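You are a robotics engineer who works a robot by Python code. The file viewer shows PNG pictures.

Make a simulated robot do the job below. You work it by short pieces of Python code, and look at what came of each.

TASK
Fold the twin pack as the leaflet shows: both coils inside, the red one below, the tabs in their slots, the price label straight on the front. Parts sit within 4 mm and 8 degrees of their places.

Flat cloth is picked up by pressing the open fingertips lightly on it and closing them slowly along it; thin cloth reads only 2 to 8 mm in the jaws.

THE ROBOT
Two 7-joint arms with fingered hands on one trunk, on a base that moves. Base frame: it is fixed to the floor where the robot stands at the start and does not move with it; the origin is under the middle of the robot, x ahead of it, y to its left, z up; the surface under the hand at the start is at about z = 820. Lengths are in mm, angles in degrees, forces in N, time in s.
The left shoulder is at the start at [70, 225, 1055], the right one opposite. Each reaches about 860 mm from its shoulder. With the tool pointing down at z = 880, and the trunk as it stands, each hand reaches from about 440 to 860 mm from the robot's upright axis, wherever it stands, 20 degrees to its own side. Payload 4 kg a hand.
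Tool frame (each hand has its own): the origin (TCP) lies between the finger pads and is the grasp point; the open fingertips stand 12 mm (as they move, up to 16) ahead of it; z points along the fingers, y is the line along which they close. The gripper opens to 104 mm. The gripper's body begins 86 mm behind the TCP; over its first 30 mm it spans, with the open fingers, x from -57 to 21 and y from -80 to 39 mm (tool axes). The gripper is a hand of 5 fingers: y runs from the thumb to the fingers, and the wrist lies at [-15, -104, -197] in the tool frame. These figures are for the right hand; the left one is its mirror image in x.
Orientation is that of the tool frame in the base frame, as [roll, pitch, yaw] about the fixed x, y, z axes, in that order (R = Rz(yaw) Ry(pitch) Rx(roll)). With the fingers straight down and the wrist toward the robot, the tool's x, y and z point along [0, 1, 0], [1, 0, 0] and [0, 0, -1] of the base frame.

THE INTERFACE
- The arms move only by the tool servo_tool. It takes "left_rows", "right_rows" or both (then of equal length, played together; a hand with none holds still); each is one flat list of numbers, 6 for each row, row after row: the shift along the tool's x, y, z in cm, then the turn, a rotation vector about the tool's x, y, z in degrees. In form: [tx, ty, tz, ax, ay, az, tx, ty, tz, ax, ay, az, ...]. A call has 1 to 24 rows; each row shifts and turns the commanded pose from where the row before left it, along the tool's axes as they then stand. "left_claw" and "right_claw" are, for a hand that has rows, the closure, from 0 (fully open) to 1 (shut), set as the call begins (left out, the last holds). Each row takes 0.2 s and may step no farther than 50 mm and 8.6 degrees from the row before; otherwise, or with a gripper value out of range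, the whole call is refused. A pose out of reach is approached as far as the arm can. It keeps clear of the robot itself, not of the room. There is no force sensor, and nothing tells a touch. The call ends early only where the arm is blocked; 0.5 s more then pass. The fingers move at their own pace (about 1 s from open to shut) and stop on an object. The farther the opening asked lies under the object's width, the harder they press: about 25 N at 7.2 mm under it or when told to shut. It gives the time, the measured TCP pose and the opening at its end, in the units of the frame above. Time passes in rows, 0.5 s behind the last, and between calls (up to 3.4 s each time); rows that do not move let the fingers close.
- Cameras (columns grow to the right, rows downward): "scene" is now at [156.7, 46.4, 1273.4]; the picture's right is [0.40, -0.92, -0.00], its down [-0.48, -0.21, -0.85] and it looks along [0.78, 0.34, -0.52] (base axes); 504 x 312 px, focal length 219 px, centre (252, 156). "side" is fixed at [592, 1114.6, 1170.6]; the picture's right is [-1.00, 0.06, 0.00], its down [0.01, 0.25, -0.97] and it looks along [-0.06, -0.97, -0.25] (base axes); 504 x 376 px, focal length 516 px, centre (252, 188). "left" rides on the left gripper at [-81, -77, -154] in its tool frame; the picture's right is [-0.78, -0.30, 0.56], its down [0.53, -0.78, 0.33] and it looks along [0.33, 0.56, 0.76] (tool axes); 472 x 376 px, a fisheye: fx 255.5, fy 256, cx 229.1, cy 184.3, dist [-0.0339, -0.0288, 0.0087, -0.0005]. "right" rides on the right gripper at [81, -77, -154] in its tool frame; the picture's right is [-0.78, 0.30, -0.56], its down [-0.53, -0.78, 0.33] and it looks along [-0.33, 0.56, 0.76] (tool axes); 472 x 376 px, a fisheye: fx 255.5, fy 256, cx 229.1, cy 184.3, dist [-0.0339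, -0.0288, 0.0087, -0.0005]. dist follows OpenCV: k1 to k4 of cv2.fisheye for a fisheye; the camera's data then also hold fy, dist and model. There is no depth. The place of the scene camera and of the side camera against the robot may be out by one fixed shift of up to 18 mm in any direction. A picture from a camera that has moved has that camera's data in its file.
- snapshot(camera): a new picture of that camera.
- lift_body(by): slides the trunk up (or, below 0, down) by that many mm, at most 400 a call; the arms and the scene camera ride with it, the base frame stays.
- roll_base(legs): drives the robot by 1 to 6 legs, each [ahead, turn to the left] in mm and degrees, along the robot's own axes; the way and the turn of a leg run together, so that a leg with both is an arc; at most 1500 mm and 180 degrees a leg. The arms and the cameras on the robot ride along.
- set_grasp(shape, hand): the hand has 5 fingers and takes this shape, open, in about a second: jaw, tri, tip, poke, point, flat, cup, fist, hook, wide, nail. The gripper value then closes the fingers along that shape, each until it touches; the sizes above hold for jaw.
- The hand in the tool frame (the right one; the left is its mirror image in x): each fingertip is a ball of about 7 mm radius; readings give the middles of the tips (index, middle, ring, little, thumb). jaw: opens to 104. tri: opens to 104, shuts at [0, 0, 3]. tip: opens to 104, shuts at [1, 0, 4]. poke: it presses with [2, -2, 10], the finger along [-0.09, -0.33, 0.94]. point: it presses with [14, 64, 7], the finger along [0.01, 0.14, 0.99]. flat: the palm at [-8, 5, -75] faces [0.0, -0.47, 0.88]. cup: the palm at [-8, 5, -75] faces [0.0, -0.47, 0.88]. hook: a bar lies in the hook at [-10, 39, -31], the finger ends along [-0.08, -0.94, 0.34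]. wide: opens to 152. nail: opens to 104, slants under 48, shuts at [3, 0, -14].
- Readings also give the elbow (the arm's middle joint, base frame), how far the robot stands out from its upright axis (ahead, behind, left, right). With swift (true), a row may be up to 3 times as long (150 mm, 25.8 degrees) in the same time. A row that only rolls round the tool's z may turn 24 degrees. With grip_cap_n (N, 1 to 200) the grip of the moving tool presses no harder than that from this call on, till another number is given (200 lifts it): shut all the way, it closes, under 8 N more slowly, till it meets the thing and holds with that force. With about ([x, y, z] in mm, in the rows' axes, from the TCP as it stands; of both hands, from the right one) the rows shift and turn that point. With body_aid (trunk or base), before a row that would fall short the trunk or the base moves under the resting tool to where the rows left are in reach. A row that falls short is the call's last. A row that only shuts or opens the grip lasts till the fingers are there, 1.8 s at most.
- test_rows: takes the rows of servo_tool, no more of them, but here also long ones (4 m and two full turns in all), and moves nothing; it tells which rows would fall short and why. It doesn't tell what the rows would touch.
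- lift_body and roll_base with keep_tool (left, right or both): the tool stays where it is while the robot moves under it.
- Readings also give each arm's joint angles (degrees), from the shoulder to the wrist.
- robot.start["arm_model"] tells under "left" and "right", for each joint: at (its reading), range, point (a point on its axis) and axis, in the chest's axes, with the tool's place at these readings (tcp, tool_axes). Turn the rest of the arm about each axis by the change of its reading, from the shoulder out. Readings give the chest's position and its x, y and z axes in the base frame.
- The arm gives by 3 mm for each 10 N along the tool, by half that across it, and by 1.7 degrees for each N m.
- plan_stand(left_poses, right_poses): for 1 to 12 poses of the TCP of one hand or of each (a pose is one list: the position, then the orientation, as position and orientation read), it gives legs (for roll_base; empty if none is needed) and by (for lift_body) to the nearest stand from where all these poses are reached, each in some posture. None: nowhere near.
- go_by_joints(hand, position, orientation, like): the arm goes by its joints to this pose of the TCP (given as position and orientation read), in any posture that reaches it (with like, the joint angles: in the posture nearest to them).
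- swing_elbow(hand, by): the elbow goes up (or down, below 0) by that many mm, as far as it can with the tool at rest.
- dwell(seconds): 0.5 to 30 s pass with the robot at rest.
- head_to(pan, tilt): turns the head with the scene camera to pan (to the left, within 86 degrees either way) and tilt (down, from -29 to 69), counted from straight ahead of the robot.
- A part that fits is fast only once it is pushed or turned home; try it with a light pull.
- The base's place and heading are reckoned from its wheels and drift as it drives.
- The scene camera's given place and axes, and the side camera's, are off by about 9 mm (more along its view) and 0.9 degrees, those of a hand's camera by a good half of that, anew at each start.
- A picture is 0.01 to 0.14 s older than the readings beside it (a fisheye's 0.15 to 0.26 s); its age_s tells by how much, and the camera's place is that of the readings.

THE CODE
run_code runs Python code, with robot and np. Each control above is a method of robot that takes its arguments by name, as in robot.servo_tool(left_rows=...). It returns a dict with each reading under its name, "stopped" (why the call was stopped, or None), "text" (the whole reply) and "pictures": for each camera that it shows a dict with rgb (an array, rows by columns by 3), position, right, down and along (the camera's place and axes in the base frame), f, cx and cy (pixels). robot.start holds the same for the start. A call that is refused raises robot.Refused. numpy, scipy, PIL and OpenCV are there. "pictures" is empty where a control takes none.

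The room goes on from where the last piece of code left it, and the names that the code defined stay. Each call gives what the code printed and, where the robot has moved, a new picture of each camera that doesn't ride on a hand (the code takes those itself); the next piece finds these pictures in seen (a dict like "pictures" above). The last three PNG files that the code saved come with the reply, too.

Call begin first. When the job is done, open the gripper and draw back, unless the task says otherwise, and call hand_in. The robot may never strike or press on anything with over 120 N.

Request:
begin()

```text
The code runs in /workdir/runs/start0.
t: 0.0
left_position: [552.4, 277.5, 1079.1]
left_orientation: [-179.9, 0.0, 89.9]
left_gripper_width: 103.7
left_shape: jaw
left_fingertips: [[-5.8, 57.6, 2.6], [11.3, 59.3, 4.2], [28.1, 60.1, 1.0], [42.8, 56.9, -18.4], [-0.4, -59.4, 2.5]]
left_joint angles: [80.6, 41.5, -31.5, 99.8, 58.2, -115.2, 33.4]
left_elbow: [324.7, 435.5, 1029.3]
right_position: [545.5, -267.7, 1022.3]
right_orientation: [179.9, 0.0, 90.0]
right_gripper_width: 103.6
right_shape: jaw
right_fingertips: [[5.7, 58.3, 3.0], [-10.7, 59.8, 3.8], [-27.8, 59.4, 0.2], [-42.9, 56.9, -19.4], [-0.5, -59.5, 2.9]]
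right_joint angles: [68.0, 39.5, -25.0, 107.5, 51.8, -115.2, 33.7]
right_elbow: [321.2, -427.7, 973.7]
trunk travel left (down, up): [-550.0, 390.0]
robot x, y, heading: [0.4, -2.3, -0.0]
stands out: [628.0, 270.0, 516.0, 508.0]
chest position: [0.9, -0.0, 1055.4]
chest axes: [[1.0, 0.0, -0.0002], [0.0, 1.0, 0.0], [0.0002, 0.0, 1.0]]
head pan, tilt: [23.5, 31.4]
at 0 s; pictures: scene, side
```

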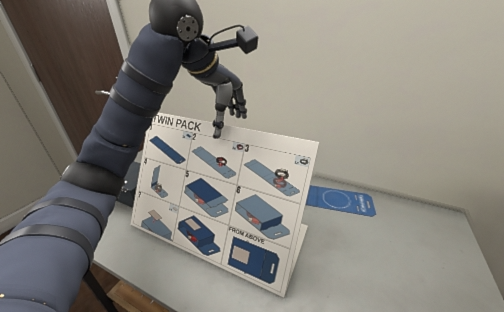

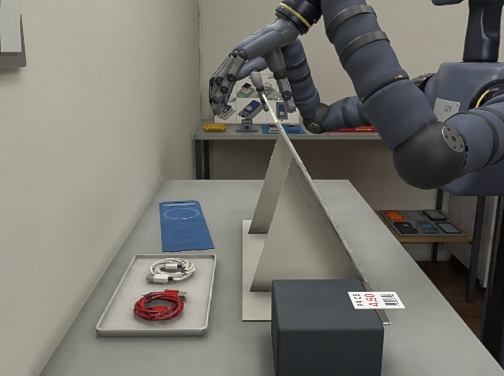

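```python
import numpy as np, cv2, os, json
from PIL import Image
print(robot.start.keys())
print(robot.start['text'][:200])
print(robot.start['arm_model'])
for k,v in robot.start['pictures'].items():
    print(k,{a:b for a,b in v.items() if a!='rgb'})
def save(name,rgb,scale=1,crop=None):
    im=Image.fromarray(np.asarray(rgb).astype(np.uint8))
    if crop: im=im.crop(crop)
    if scale!=1: im=im.resize((int(im.width*scale),int(im.height*scale)),Image.LANCZOS)
    im.save(name)
p=robot.start['pictures']['scene']['rgb']
save('a.png',p,5,(120,100,330,305))
l=robot.snapshot(camera='left'); r=robot.snapshot(camera='right')
print(l.keys()); print({a:b for a,b in l['pictures']['left'].items() if a!='rgb'})
save('l.png',l['pictures']['left']['rgb'],2); save('r.png',r['pictures']['right']['rgb'],2)
```

```text
dict_keys(['stopped', 'text', 't', 'left_position', 'left_orientation', 'left_gripper_width', 'left_shape', 'left_fingertips', 'left_joint angles', 'left_elbow', 'right_position', 'right_orientation', 'right_gripper_width', 'right_shape', 'right_fingertips', 'right_joint angles', 'right_elbow', 'trunk travel left (down, up)', 'robot x, y, heading', 'stands out', 'chest position', 'chest axes', 'head pan, tilt', 'pictures', 'arm_model'])
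t: 0.0
left_position: [552.4, 277.5, 1079.1]
left_orientation: [-179.9, 0.0, 89.9]
left_gripper_width: 103.7
left_shape: jaw
left_fingertips: [[-5.8, 57.6, 2.6], [11.3, 59.3, 4.2], [28.1, 60.1, 1.0], 
{'left': {'at': [80.63, 41.45, -31.52, 99.79, 58.19, -115.17, 33.44], 'range': [[-66.0, 170.0], [-23.0, 147.0], [-147.0, 147.0], [2.0, 144.0], [-164.0, 164.0], [-115.0, 115.0], [-172.0, 172.0]], 'point': [[69.8, 155.0, 0.1], [69.8, 225.0, 0.1], [143.0, 290.5, -12.0], [323.4, 435.6, -24.4], [374.1, 397.9, 54.6], [447.4, 292.7, 222.0], [480.5, 292.8, 178.1]], 'axis': [[0.0, -1.0, 0.0], [0.1627, 0.0, 0.9867], [-0.7395, -0.662, 0.1219], [0.4718, -0.6389, -0.6076], [-0.3475, 0.4987, -0.7941], [-0.4399, -0.8346, -0.3316], [-0.6017, -0.0002, 0.7987]], 'slides': [False, False, False, False, False, False, False], 'tcp': [551.8, 277.8, 24.7], 'tool_axes': [[-0.0003, 1.0, 0.0], [1.0, 0.0003, -0.0001], [-0.0001, 0.0, -1.0]]}, 'right': {'at': [68.01, 39.49, -24.98, 107.53, 51.82, -115.17, 33.7], 'range': [[-66.0, 170.0], [-23.0, 147.0], [-147.0, 147.0], [2.0, 144.0], [-164.0, 164.0], [-115.0, 115.0], [-172.0, 172.0]], 'point': [[69.8, -155.0, 0.1], [69.8, -225.0, 0.1], [140.7, -288.0, -28.5], [317.7, -428.3, -80.4], [369.2, -388.7, -2.9], [442.0, -282.8, 164.3], [475.1, -282.8, 120.3]], 'axis': [[0.0, -1.0, 0.0], [-0.3743, 0.0, -0.9273], [0.7157, -0.6359, -0.2889], [-0.3765, -0.6996, 0.6073], [0.3453, 0.5023, 0.7928], [0.4431, -0.8319, 0.3341], [0.6019, -0.0001, -0.7985]], 'slides': [False, False, False, False, False, False, False], 'tcp': [546.5, -267.8, -33.0], 'tool_axes': [[0.0, 1.0, -0.0001], [1.0, 0.0, 0.0001], [0.0001, -0.0001, -1.0]]}}
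scene {'position': array([ 156.7,   46.4, 1273.4]), 'right': array([ 3.987e-01, -9.171e-01, -1.000e-04]), 'down': array([-0.4777, -0.2076, -0.8537]), 'along': array([ 0.7829,  0.3404, -0.5208]), 'f': 218.8, 'cx': 252.0, 'cy': 156.0, 'age_s': 0.033}
right {'position': array([ 468.4, -186.2, 1175.8]), 'right': array([ 0.2966, -0.7755,  0.5572]), 'down': array([-0.7763, -0.5356, -0.3324]), 'along': array([ 0.5563, -0.334 , -0.7609]), 'f': 255.5, 'cx': 229.1, 'cy': 184.3, 'fy': 256.0, 'dist': array([-0.0339, -0.0288,  0.0087, -0.0005]), 'model': 'fisheye', 'age_s': 0.249}
left {'position': array([ 475.2,  198.1, 1233.3]), 'right': array([-0.2954, -0.7762, -0.557 ]), 'down': array([-0.7773,  0.5342, -0.3323]), 'along': array([ 0.5554,  0.3348, -0.7611]), 'f': 255.5, 'cx': 229.1, 'cy': 184.3, 'fy': 256.0, 'dist': array([-0.0339, -0.0288,  0.0087, -0.0005]), 'model': 'fisheye', 'age_s': 0.224}
side {'position': array([ 592. , 1114.6, 1170.6]), 'right': array([-0.9983,  0.0591,  0.    ]), 'down': array([ 0.0148,  0.2502, -0.9681]), 'along': array([-0.0572, -0.9664, -0.2506]), 'f': 516.5, 'cx': 252.0, 'cy': 188.0, 'age_s': 0.115}
dict_keys(['stopped', 'text', 'taken', 'pictures'])
{'position': array([ 475.2,  198.1, 1233.3]), 'right': array([-0.2954, -0.7762, -0.557 ]), 'down': array([-0.7773,  0.5342, -0.3323]), 'along': array([ 0.5554,  0.3348, -0.7611]), 'f': 255.5, 'cx': 229.1, 'cy': 184.3, 'fy': 256.0, 'dist': array([-0.0339, -0.0288,  0.0087, -0.0005]), 'model': 'fisheye', 'age_s': 0.224}
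at 0 s; pictures: a.png, l.png, r.png
```

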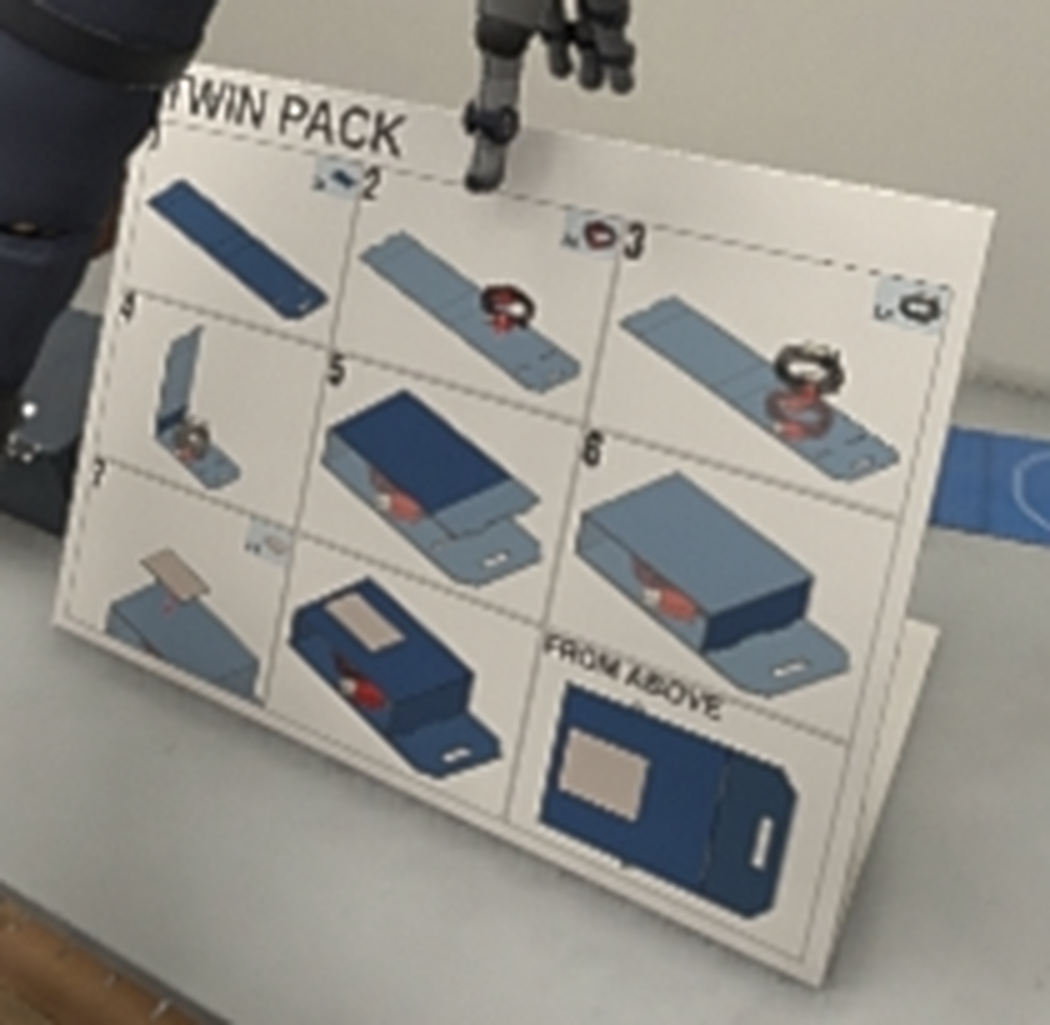

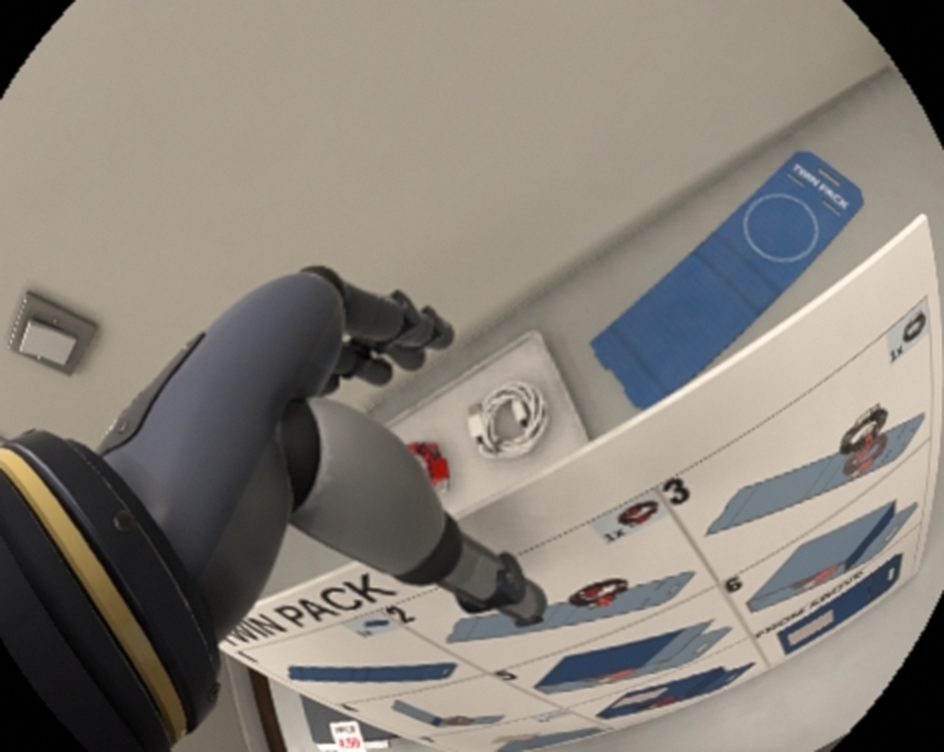

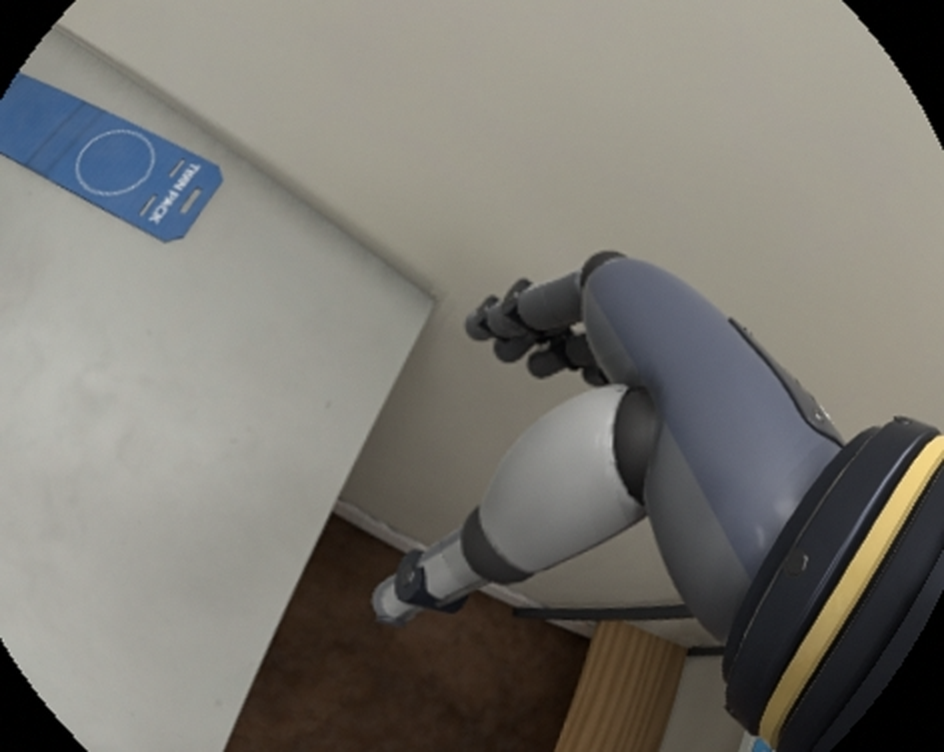

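```python
from scipy.spatial.transform import Rotation as Rot
np.set_printoptions(precision=1,suppress=True,linewidth=150)
def camR(c): return np.array([c['right'],c['down'],c['along']],float).T
def proj(c,P):
    P=np.asarray(P,float); sh=P.shape[:-1]
    q=(P.reshape(-1,3)-np.asarray(c['position']))@camR(c)
    if c.get('model')=='fisheye':
        r=np.hypot(q[:,0],q[:,1]); th=np.arctan2(r,q[:,2]); k=c['dist']
        td=th*(1+k[0]*th**2+k[1]*th**4+k[2]*th**6+k[3]*th**8)
        s=td/np.maximum(r,1e-9)
        u=c['cx']+c['f']*q[:,0]*s; v=c['cy']+c['fy']*q[:,1]*s
        bad=th>1.4
    else:
        u=c['cx']+c['f']*q[:,0]/q[:,2]; v=c['cy']+c['f']*q[:,1]/q[:,2]; bad=q[:,2]<=1
    u[bad]=-1e4; v[bad]=-1e4
    return np.stack([u,v],-1).reshape(sh+(2,))
def ray(c,u,v):
    if c.get('model')=='fisheye':
        x=(u-c['cx'])/c['f']; y=(v-c['cy'])/c['fy']; td=np.hypot(x,y); th=td; k=c['dist']
        for _ in range(30):
            f=th*(1+k[0]*th**2+k[1]*th**4+k[2]*th**6+k[3]*th**8)-td
            df=1+3*k[0]*th**2+5*k[1]*th**4+7*k[2]*th**6+9*k[3]*th**8
            th-=f/df
        d=np.array([np.sin(th)*x/max(td,1e-9),np.sin(th)*y/max(td,1e-9),np.cos(th)])
    else:
        d=np.array([(u-c['cx'])/c['f'],(v-c['cy'])/c['f'],1.0])
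    d=camR(c)@d
    return d/np.linalg.norm(d)
def hit(c,u,v,z=820):
    d=ray(c,u,v); p=np.asarray(c['position'],float)
    return p+d*(z-p[2])/d[2]
def tri(obs):
    A=np.zeros((3,3)); b=np.zeros(3)
    for c,u,v in obs:
        d=ray(c,u,v); M=np.eye(3)-np.outer(d,d); A+=M; b+=M@np.asarray(c['position'],float)
    P=np.linalg.solve(A,b)
    return P,[np.round(proj(c,P)-[u,v],1).tolist() for c,u,v in obs]
def topview(c,xr,yr,z=820,s=2,grid=50,name=None):
    # image up = +x, image right = -y
    xs=np.arange(xr[1],xr[0],-1/s); ys=np.arange(yr[1],yr[0],-1/s)
    Y,X=np.meshgrid(ys,xs); P=np.stack([X,Y,np.full_like(X,z)],-1)
    uv=proj(c,P).astype(np.float32)
    im=cv2.remap(np.asarray(c['rgb']).astype(np.uint8),uv[...,0],uv[...,1],cv2.INTER_CUBIC)
    if grid:
        ov=im.copy()
        for x in range(int(np.ceil(xr[0]/grid)*grid),int(xr[1])+1,grid):
            r=int(round((xr[1]-x)*s)); cv2.line(ov,(0,r),(im.shape[1],r),(255,255,0),1)
        for y in range(int(np.ceil(yr[0]/grid)*grid),int(yr[1])+1,grid):
            q=int(round((yr[1]-y)*s)); cv2.line(ov,(q,0),(q,im.shape[0]),(255,255,0),1)
        im=cv2.addWeighted(ov,0.35,im,0.65,0)
        for x in range(int(np.ceil(xr[0]/grid)*grid),int(xr[1])+1,grid):
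            r=int(round((xr[1]-x)*s)); cv2.putText(im,str(x),(2,r-2),0,0.4,(255,0,0),1)
        for y in range(int(np.ceil(yr[0]/grid)*grid),int(yr[1])+1,grid):
            q=int(round((yr[1]-y)*s)); cv2.putText(im,str(y),(q+2,12),0,0.4,(255,0,0),1)
    if name: Image.fromarray(im).save(name)
    return im
def snap(cam): return robot.snapshot(camera=cam)['pictures'][cam]
L0=l['pictures']['left']; R0=r['pictures']['right']; S0=robot.start['pictures']['scene']; D0=robot.start['pictures']['side']
topview(L0,(350,900),(-250,600),s=1.4,name='a.png');topview(R0,(350,900),(-400,400),s=1.4,name='b.png');topview(D0,(350,900),(-250,600),s=1.4,name='c.png')
```

```text
at 0 s; pictures: a.png, b.png, c.png
```

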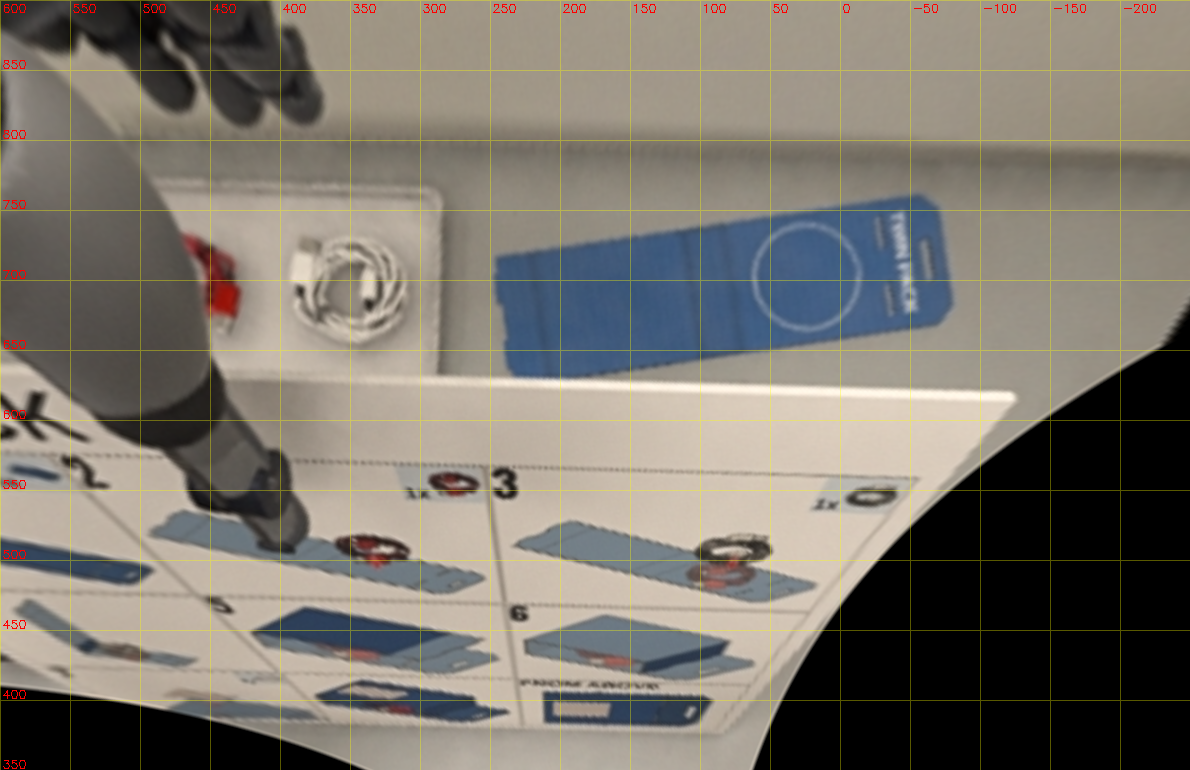

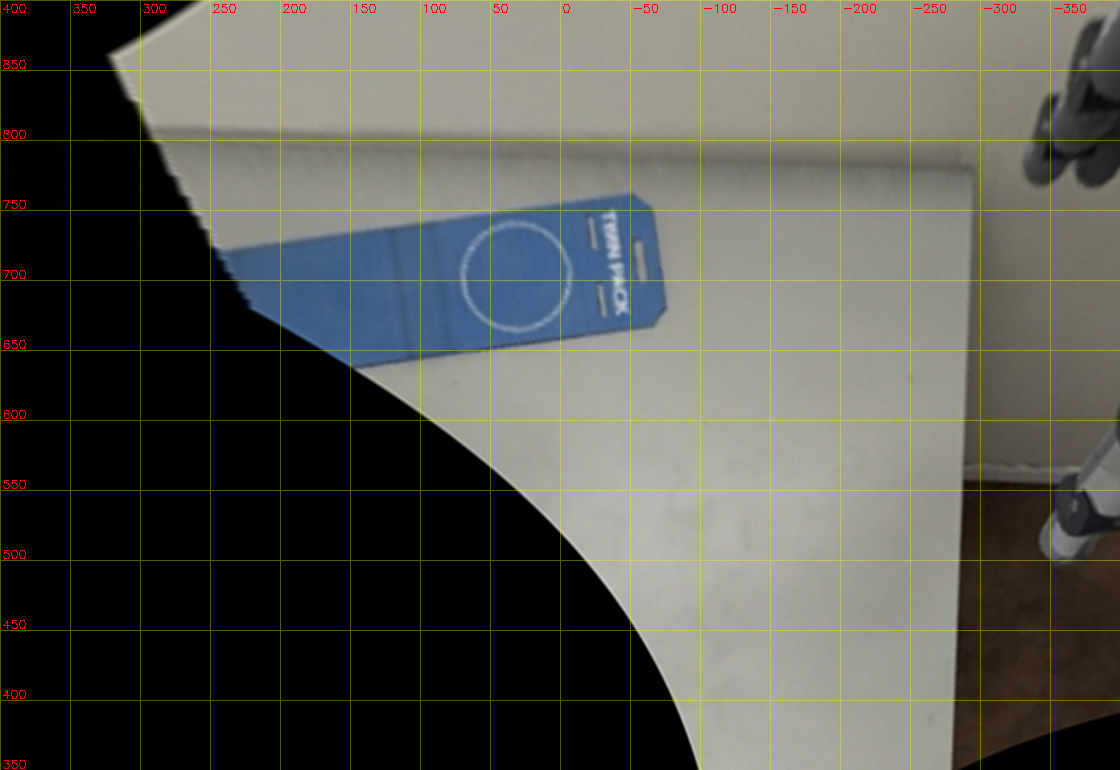

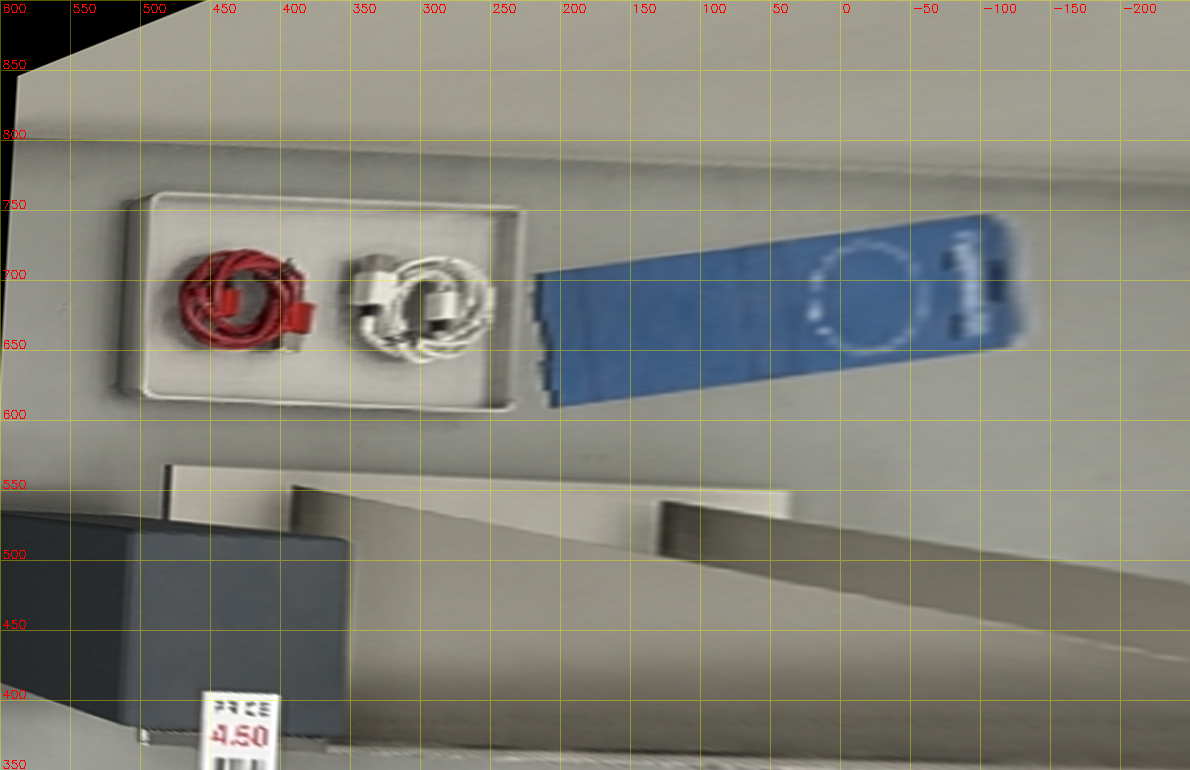

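```python
ST={}
def upd(o):
    for k,v in o.items():
        if k not in('pictures','text'): ST[k]=v
    return o
o=upd(robot.lift_body(by=250)); print(o['text'])
ims=[]
for pan,tilt in [(55,45),(10,50),(-45,45)]:
    o=upd(robot.head_to(pan=pan,tilt=tilt)); ims.append(snap('scene'))
for n,c in zip('abc',ims): save(n+'.png',c['rgb'],2)
H1=ims
```

```text
t: 4.0
left_position: [553.5, 277.7, 1327.4]
left_orientation: [-179.8, 0.0, 89.9]
left_gripper_width: 103.7
left_shape: jaw
left_fingertips: [[-5.8, 57.6, 2.6], [11.3, 59.3, 4.2], [28.1, 60.1, 1.0], [42.8, 56.9, -18.4], [-0.4, -59.4, 2.5]]
left_joint angles: [80.6, 41.5, -31.6, 99.8, 58.2, -115.2, 33.4]
left_elbow: [325.1, 433.4, 1280.4]
right_position: [546.7, -268.3, 1271.6]
right_orientation: [-180.0, 0.0, 90.0]
right_gripper_width: 103.6
right_shape: jaw
right_fingertips: [[5.7, 58.3, 3.0], [-10.7, 59.8, 3.8], [-27.8, 59.4, 0.2], [-42.9, 56.9, -19.4], [-0.5, -59.5, 2.9]]
right_joint angles: [68.0, 39.4, -24.8, 107.6, 51.7, -115.4, 33.6]
right_elbow: [316.0, -430.2, 1221.3]
trunk travel left (down, up): [-800.0, 140.0]
robot x, y, heading: [0.4, -2.3, -0.0]
stands out: [629.0, 270.0, 517.0, 508.0]
chest position: [1.1, 1.0, 1303.4]
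chest axes: [[1.0, 0.0, -0.0007], [0.0, 1.0, 0.0], [0.0007, 0.0, 1.0]]
head pan, tilt: [23.5, 31.4]
at 9 s; pictures: scene, side, a.png, b.png, c.png
```

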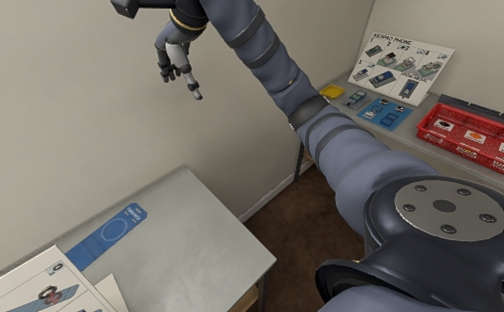

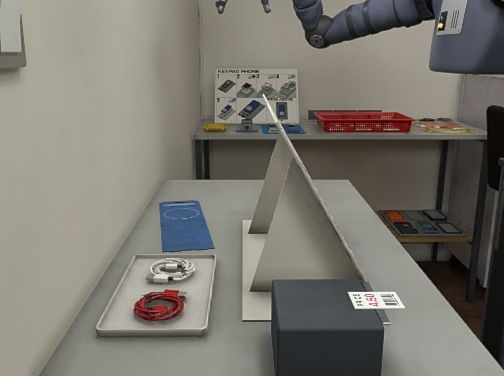

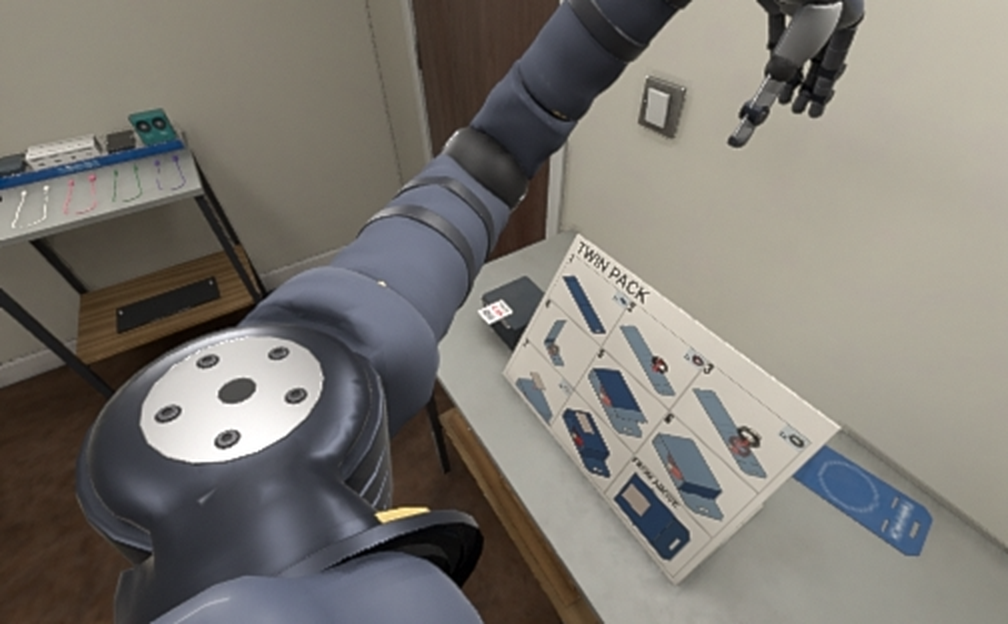

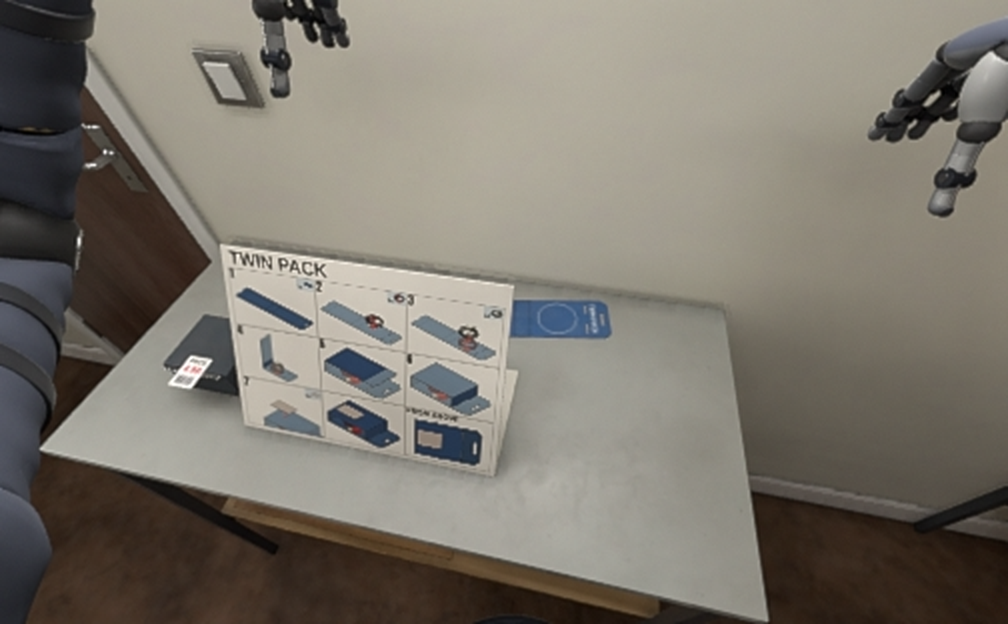

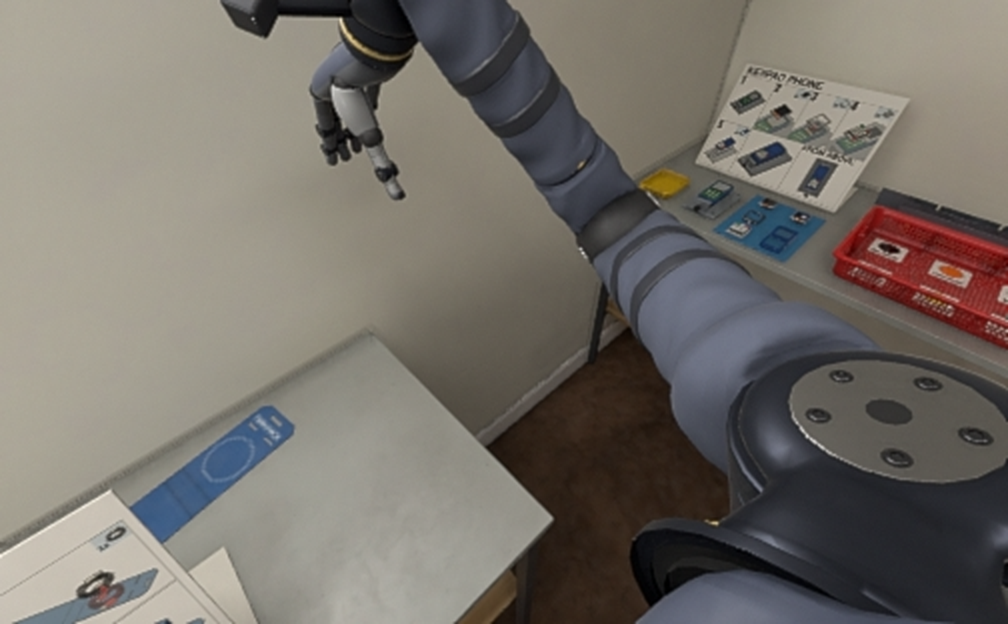

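```python
topview(H1[1],(150,900),(-400,950),s=0.9,name='a.png',grid=100)
topview(H1[1],(150,900),(-400,950),z=0,s=0.9,name='b.png',grid=100)
D1=snap('side')
print('TL',tri([(S0,153,113),(H1[1],221/2,244/2),(H1[0],577/2,234/2),(D1,263,94)][1:]))
print('TR',tri([(S0,319,142),(H1[1],514/2,285/2),(H1[0],840/2,428/2),(L0,925/2,215/2)]))
print('BR',tri([(S0,284.5,297.5),(H1[1],497/2,475/2),(H1[0],677/2,586/2)]))
print('BL',tri([(S0,130.5,225),(H1[1],245/2,427/2),(H1[0],502/2,374/2),(D1,389,323)]))
print('label',tri([(H1[1],190/2,372/2),(H1[0],495/2,312/2),(D1,376,300)]))
for u,v in [(43,450),(768,621),(727,303),(214,260)]: print(hit(H1[1],u/2,v/2))
print(H1[1]['position'])
```

```text
TL (array([ 525.7,  470.8, 1110.1]), [[-1.7, -5.1], [3.1, -0.4], [11.7, 10.6]])
TR (array([ 529.3,   76.3, 1084.8]), [[-0.7, 1.3], [-1.6, -1.2], [-0.5, 2.1], [0.3, -7.1]])
BR (array([388.8,  75.3, 806.1]), [[0.8, 0.4], [-1.3, -2.0], [-0.4, 2.4]])
BL (array([384.8, 495.5, 823. ]), [[-2.5, 1.5], [-2.0, -1.2], [-1.4, 2.3], [-10.9, -2.7]])
label (array([426.2, 578.4, 898.6]), [[-2.2, -0.6], [-1.4, 1.9], [-8.0, -2.1]])
[291.9 781.  820. ]
[ 259.3 -298.3  820. ]
[ 801.6 -326.1  820. ]
[734.7 774.4 820. ]
[ 145.7   17.  1487.8]
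at 9 s; pictures: a.png, b.png
```

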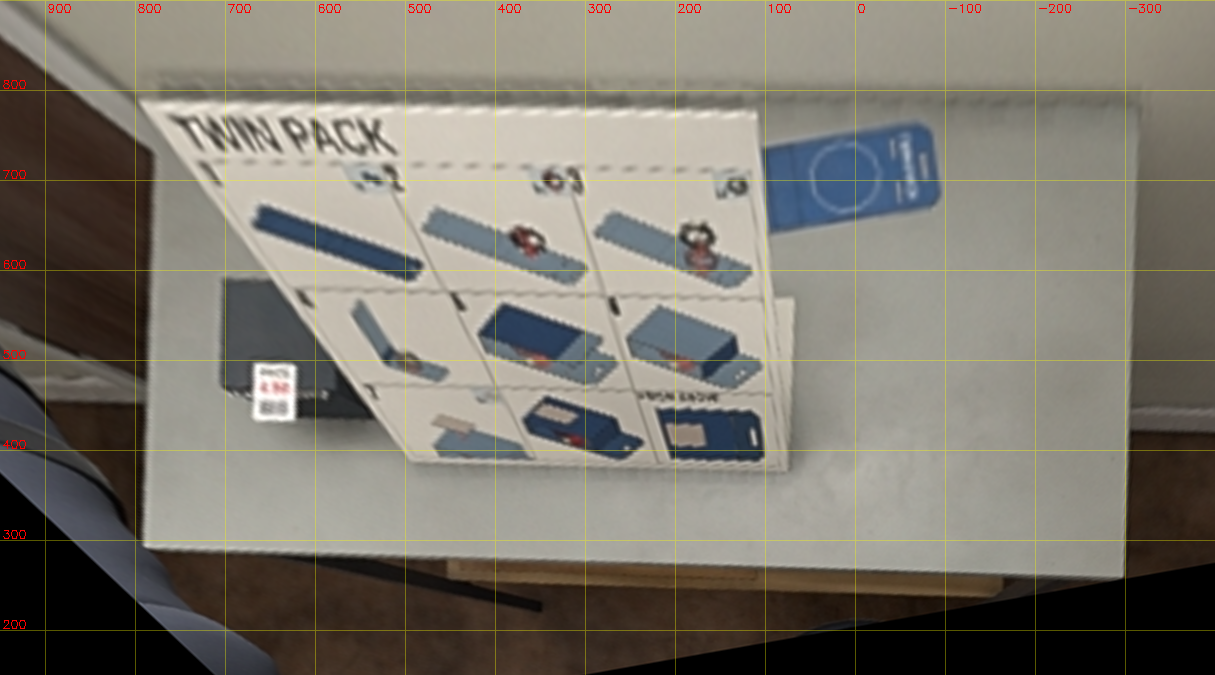

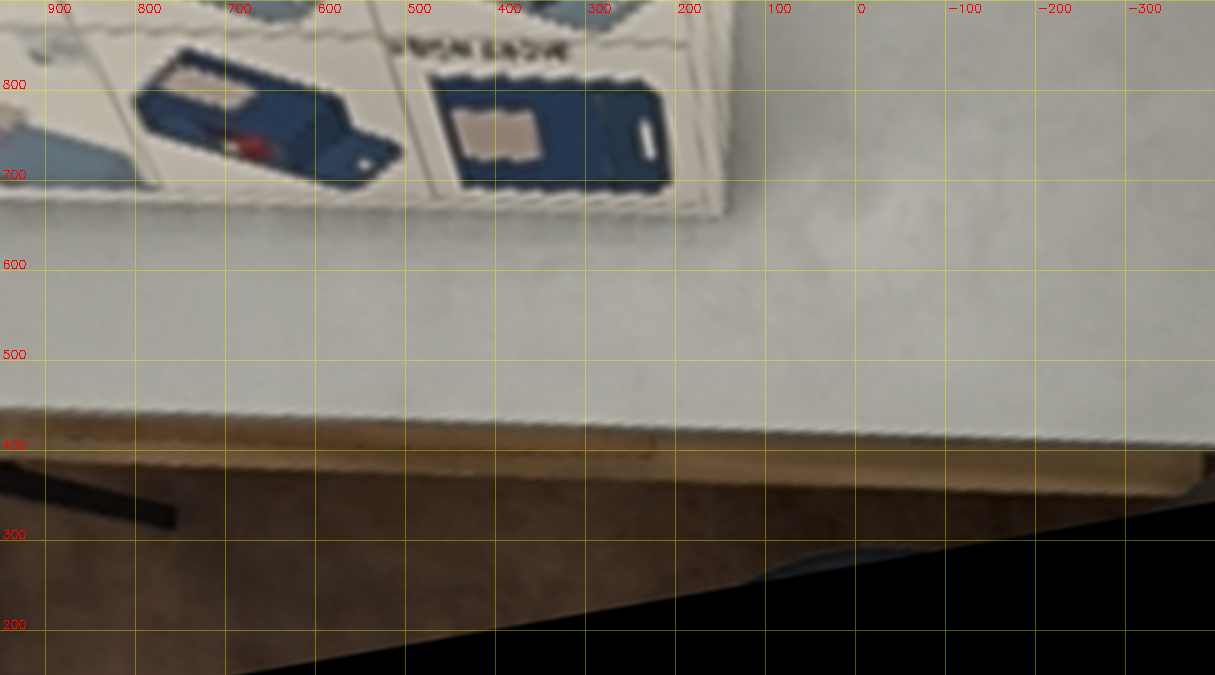

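```python
AM=robot.start['arm_model']
def E2R(e): return Rot.from_euler('xyz',e,degrees=True).as_matrix()
def R2E(R): return Rot.from_matrix(R).as_euler('xyz',degrees=True)
def RV(v): return Rot.from_rotvec(np.radians(np.asarray(v,float))).as_matrix()
def RX(a): return RV([a,0,0])
def RY(a): return RV([0,a,0])
def RZ(a): return RV([0,0,a])
RD=np.array([[0,1,0],[1,0,0],[0,0,-1.]])
def meas(h): return np.array(ST[h+'_position'],float),E2R(ST[h+'_orientation'])
print('tool axes',AM['left']['tool_axes'])
def fk(h,q):
    m=AM[h]; R=np.eye(3); t=np.zeros(3); pts=[]; axs=[]
    for i in range(7):
        p=np.array(m['point'][i]); a=np.array(m['axis'][i]); a=a/np.linalg.norm(a)
        pts.append(R@p+t); axs.append(R@a)
        Ri=RV(a*(q[i]-m['at'][i])); t=R@(p-Ri@p)+t; R=R@Ri
    return R@np.array(m['tcp'])+t, R@np.array(m['tool_axes']).T, np.array(pts), np.array(axs)
def chest(): return np.array(ST['chest position']),np.array(ST['chest axes']).T
def fkw(h,q,ch=None):
    c,C=ch or chest(); p,R,pts,axs=fk(h,q)
    return C@p+c,C@R,pts@C.T+c,axs@C.T
def ik(h,p,R,q0,ch=None,it=60,elbow=None):
    q=np.array(q0,float); rg=np.array(AM[h]['range'])
    for _ in range(it):
        P,Q,pts,axs=fkw(h,q,ch)
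        e=np.r_[p-P,200*Rot.from_matrix(R@Q.T).as_rotvec()]
        J=np.vstack([np.cross(axs,P-pts).T,200*axs.T])
        if elbow is not None:
            Je=np.zeros(7); Je[:3]=np.cross(axs[:3],pts[3]-pts[:3])[:,2]
            J=np.vstack([J,0.05*Je]); e=np.r_[e,0.05*(elbow-pts[3][2])]
        dq=np.degrees(np.linalg.solve(J.T@J+25*np.eye(7),J.T@e))
        dq*=min(1,15/max(abs(dq).max(),1e-9))
        q=np.clip(q+dq,rg[:,0],rg[:,1])
        if abs(dq).max()<0.01: break
    return q,np.linalg.norm(e[:6])
CMD={h:meas(h) for h in('left','right')}
def sync(h=None):
    for k in ([h] if h else ['left','right']): CMD[k]=meas(k)
def interp(p0,R0,p1,R1,step,astep,n=None):
    rv=Rot.from_matrix(R0.T@R1).as_rotvec()
    if n is None: n=int(max(1,np.ceil(np.linalg.norm(p1-p0)/step-1e-6),np.ceil(np.degrees(np.linalg.norm(rv))/astep-1e-6)))
    return [(p0+(p1-p0)*i/n,R0@Rot.from_rotvec(rv*i/n).as_matrix()) for i in range(1,n+1)]
def torows(start,poses):
    p,R=start; out=[]
    for p1,R1 in poses:
        out+=list(R.T@(p1-p)/10)+list(np.degrees(Rot.from_matrix(R.T@R1).as_rotvec())); p,R=p1,R1
    return [float(x) for x in out]
def report(h):
    p,R=meas(h); pc,Rc=CMD[h]
    print(h,'p',p,'err',p-pc,'rot',np.degrees(Rot.from_matrix(R@Rc.T).as_rotvec()),'w',ST[h+'_gripper_width'],'q',np.array(ST[h+'_joint angles']),'el',np.array(ST[h+'_elbow']),'stop',ST['stopped'])
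def play(paths,claw={},quiet=False,**kw):
    n=max(len(v) for v in paths.values())
    paths={h:list(v)+[v[-1]]*(n-len(v)) for h,v in paths.items()}
    for i in range(0,n,24):
        a=dict(kw)
        for h,v in paths.items():
            a[h+'_rows']=torows(CMD[h],v[i:i+24])
            if h in claw and claw[h] is not None: a[h+'_claw']=float(claw[h])
        o=upd(robot.servo_tool(**a))
        for h,v in paths.items(): CMD[h]=v[i:i+24][-1]
        if o['stopped']:
            print('STOPPED',o['stopped'])
            for h in paths: report(h); sync(h)
            return False
    if not quiet:
        for h in paths: report(h)
    return True
def path(h,wps,step=30,astep=6):
    p,R=CMD[h]; out=[]
    for p1,R1 in wps:
        p1=p if p1 is None else np.array(p1,float); R1=R if R1 is None else R1
        out+=interp(p,R,p1,R1,step,astep); p,R=p1,R1
    return out
def move(h,p=None,R=None,step=30,astep=6,claw=None,**kw):
    return play({h:path(h,[(p,R)],step,astep)},{h:claw},**kw)
def rel(h,d,**kw): return move(h,CMD[h][0]+np.array(d,float),**kw)
def test(h,wps):
    o=robot.test_rows(**{h+'_rows':torows(CMD[h],[(np.array(p,float),R) for p,R in wps])}); print(o['text'])
for h in('left','right'):
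    P,Q,pts,_=fkw(h,ST[h+'_joint angles']); print(P,meas(h)[0],pts[3],ST[h+'_elbow'],R2E(Q))
upd(robot.head_to(pan=0,tilt=69)); c=snap('scene'); save('a.png',c['rgb'],2)
print(c['position'])
test('right',[([560,-60,1000],RD)])
```

```text
tool axes [[-0.0003, 1.0, 0.0], [1.0, 0.0003, -0.0001], [-0.0001, 0.0, -1.0]]
[ 552.4  278.5 1330. ] [ 552.2  278.6 1329. ] [ 324.   436.  1280.9] [323.6, 433.5, 1281.3] [-179.9    0.    90. ]
[ 546.6 -267.  1272.8] [ 547.8 -267.9 1272.5] [ 318.7 -426.9 1224.4] [321.9, -427.0, 1227.3] [180.  -0.  90.]
[ 117.4    0.1 1460.6]
every row is in reach
right fingertips at the last pose, as now bent (base frame): [[616.0, -54.0, 996.0], [617.0, -71.0, 995.0], [617.0, -88.0, 999.0], [615.0, -103.0, 1018.0], [499.0, -60.0, 997.0]]
at 10 s; pictures: scene, side, a.png
```

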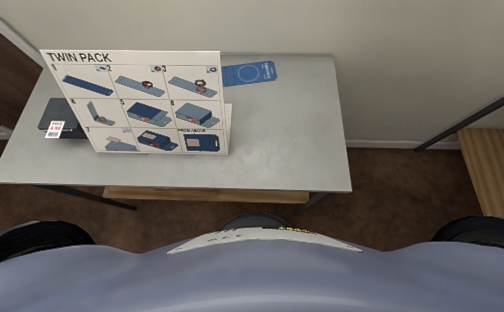

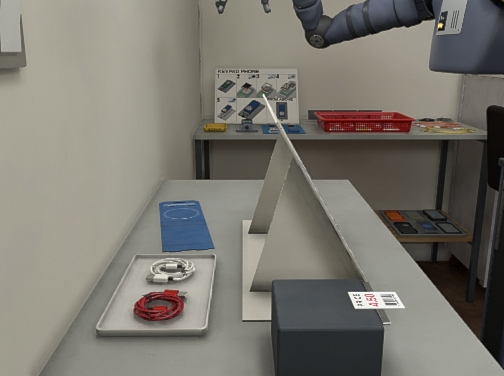

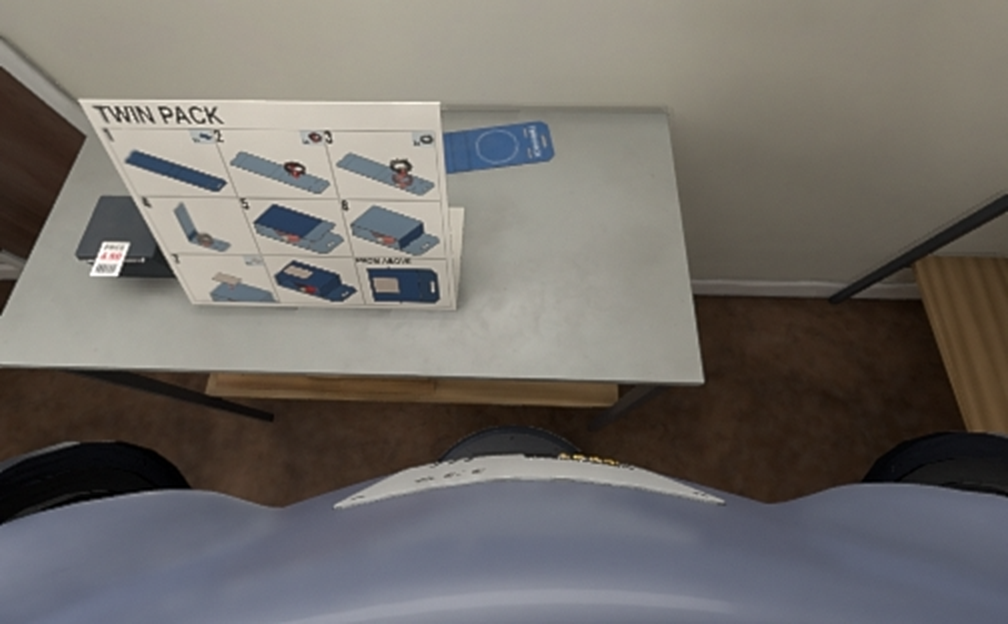

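```python
def TO(psi=0,fw=0,side=0):
    # tool down, yawed by psi; fw>0 tips the fingers ahead; side>0 tips them to the left
    return RZ(psi)@RX(side)@RY(-fw)@RD
test('right',[([580,-90,1000],TO(40))])
move('right',[580,-90,1000],TO(40))
c1=snap('right'); save('a.png',c1['rgb'],2)
topview(c1,(600,800),(-120,280),s=3,name='b.png')
upd(robot.head_to(pan=0,tilt=50))
```

```text
every row is in reach
right fingertips at the last pose, as now bent (base frame): [[619.0, -48.0, 996.0], [631.0, -60.0, 995.0], [642.0, -73.0, 999.0], [650.0, -86.0, 1018.0], [533.0, -128.0, 997.0]]
right p [579.5 -90.  999.7] err [-0.5  0.  -0.3] rot [-0.1  0.  -0.2] w 104.0 q [ 48.3  30.9 -50.2  96.8  50.2 -69.8   8.6] el [ 299.2 -379.8 1122.5] stop None
at 14 s; pictures: scene, side, a.png, b.png
```

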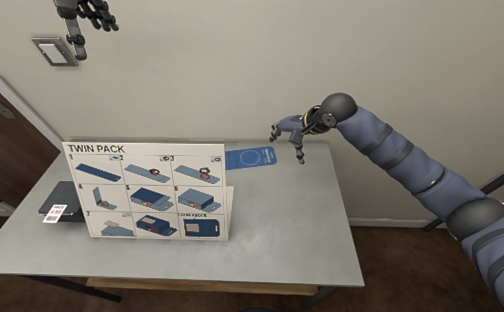

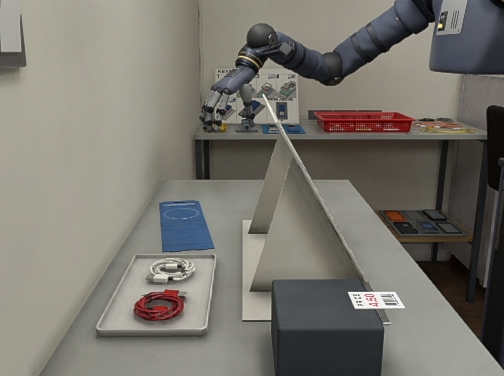

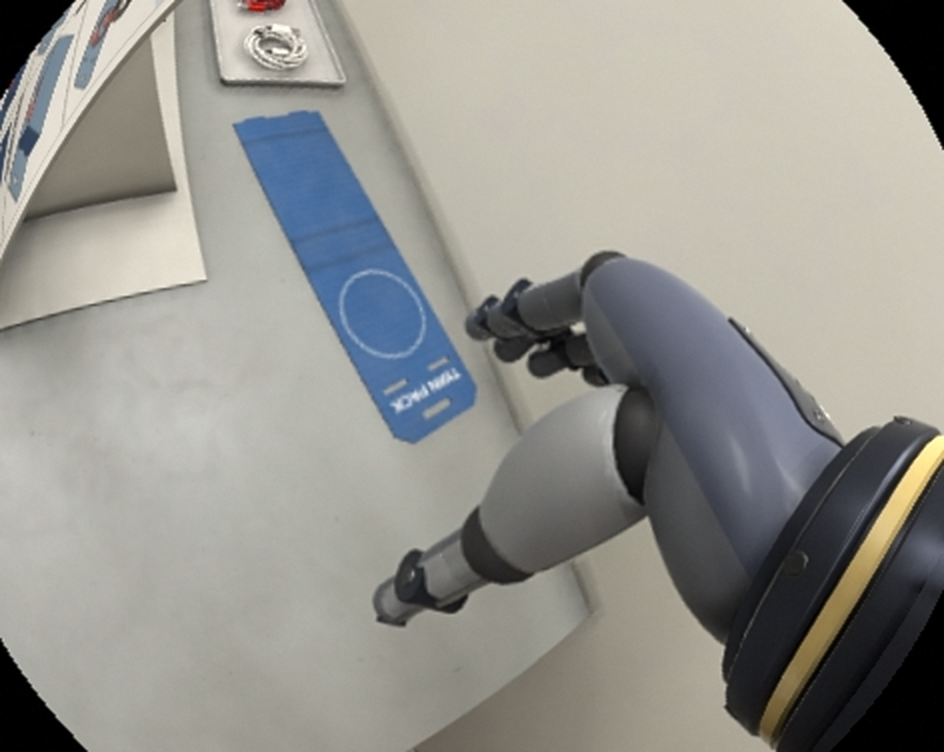

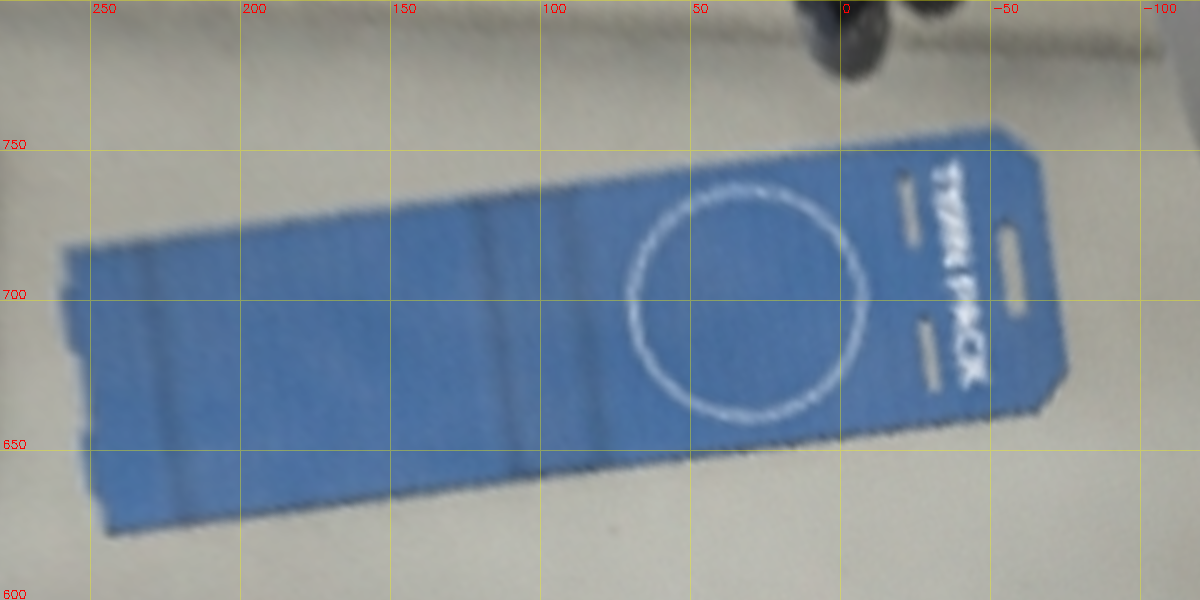

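```python
ims=[]
for pan,tilt in [(86,35),(-86,35)]:
    o=upd(robot.head_to(pan=pan,tilt=tilt)); ims.append(snap('scene'))
for n,c in zip('ab',ims): save(n+'.png',c['rgb'],2)
a=topview(ims[0],(-1200,900),(0,1700),z=0,s=0.35,grid=200); b=topview(ims[1],(-1200,900),(-1700,0),z=0,s=0.35,grid=200)
save('c.png',np.hstack([a,b]))
upd(robot.head_to(pan=0,tilt=50))
```

```text
at 21 s; pictures: scene, side, a.png, b.png, c.png
```

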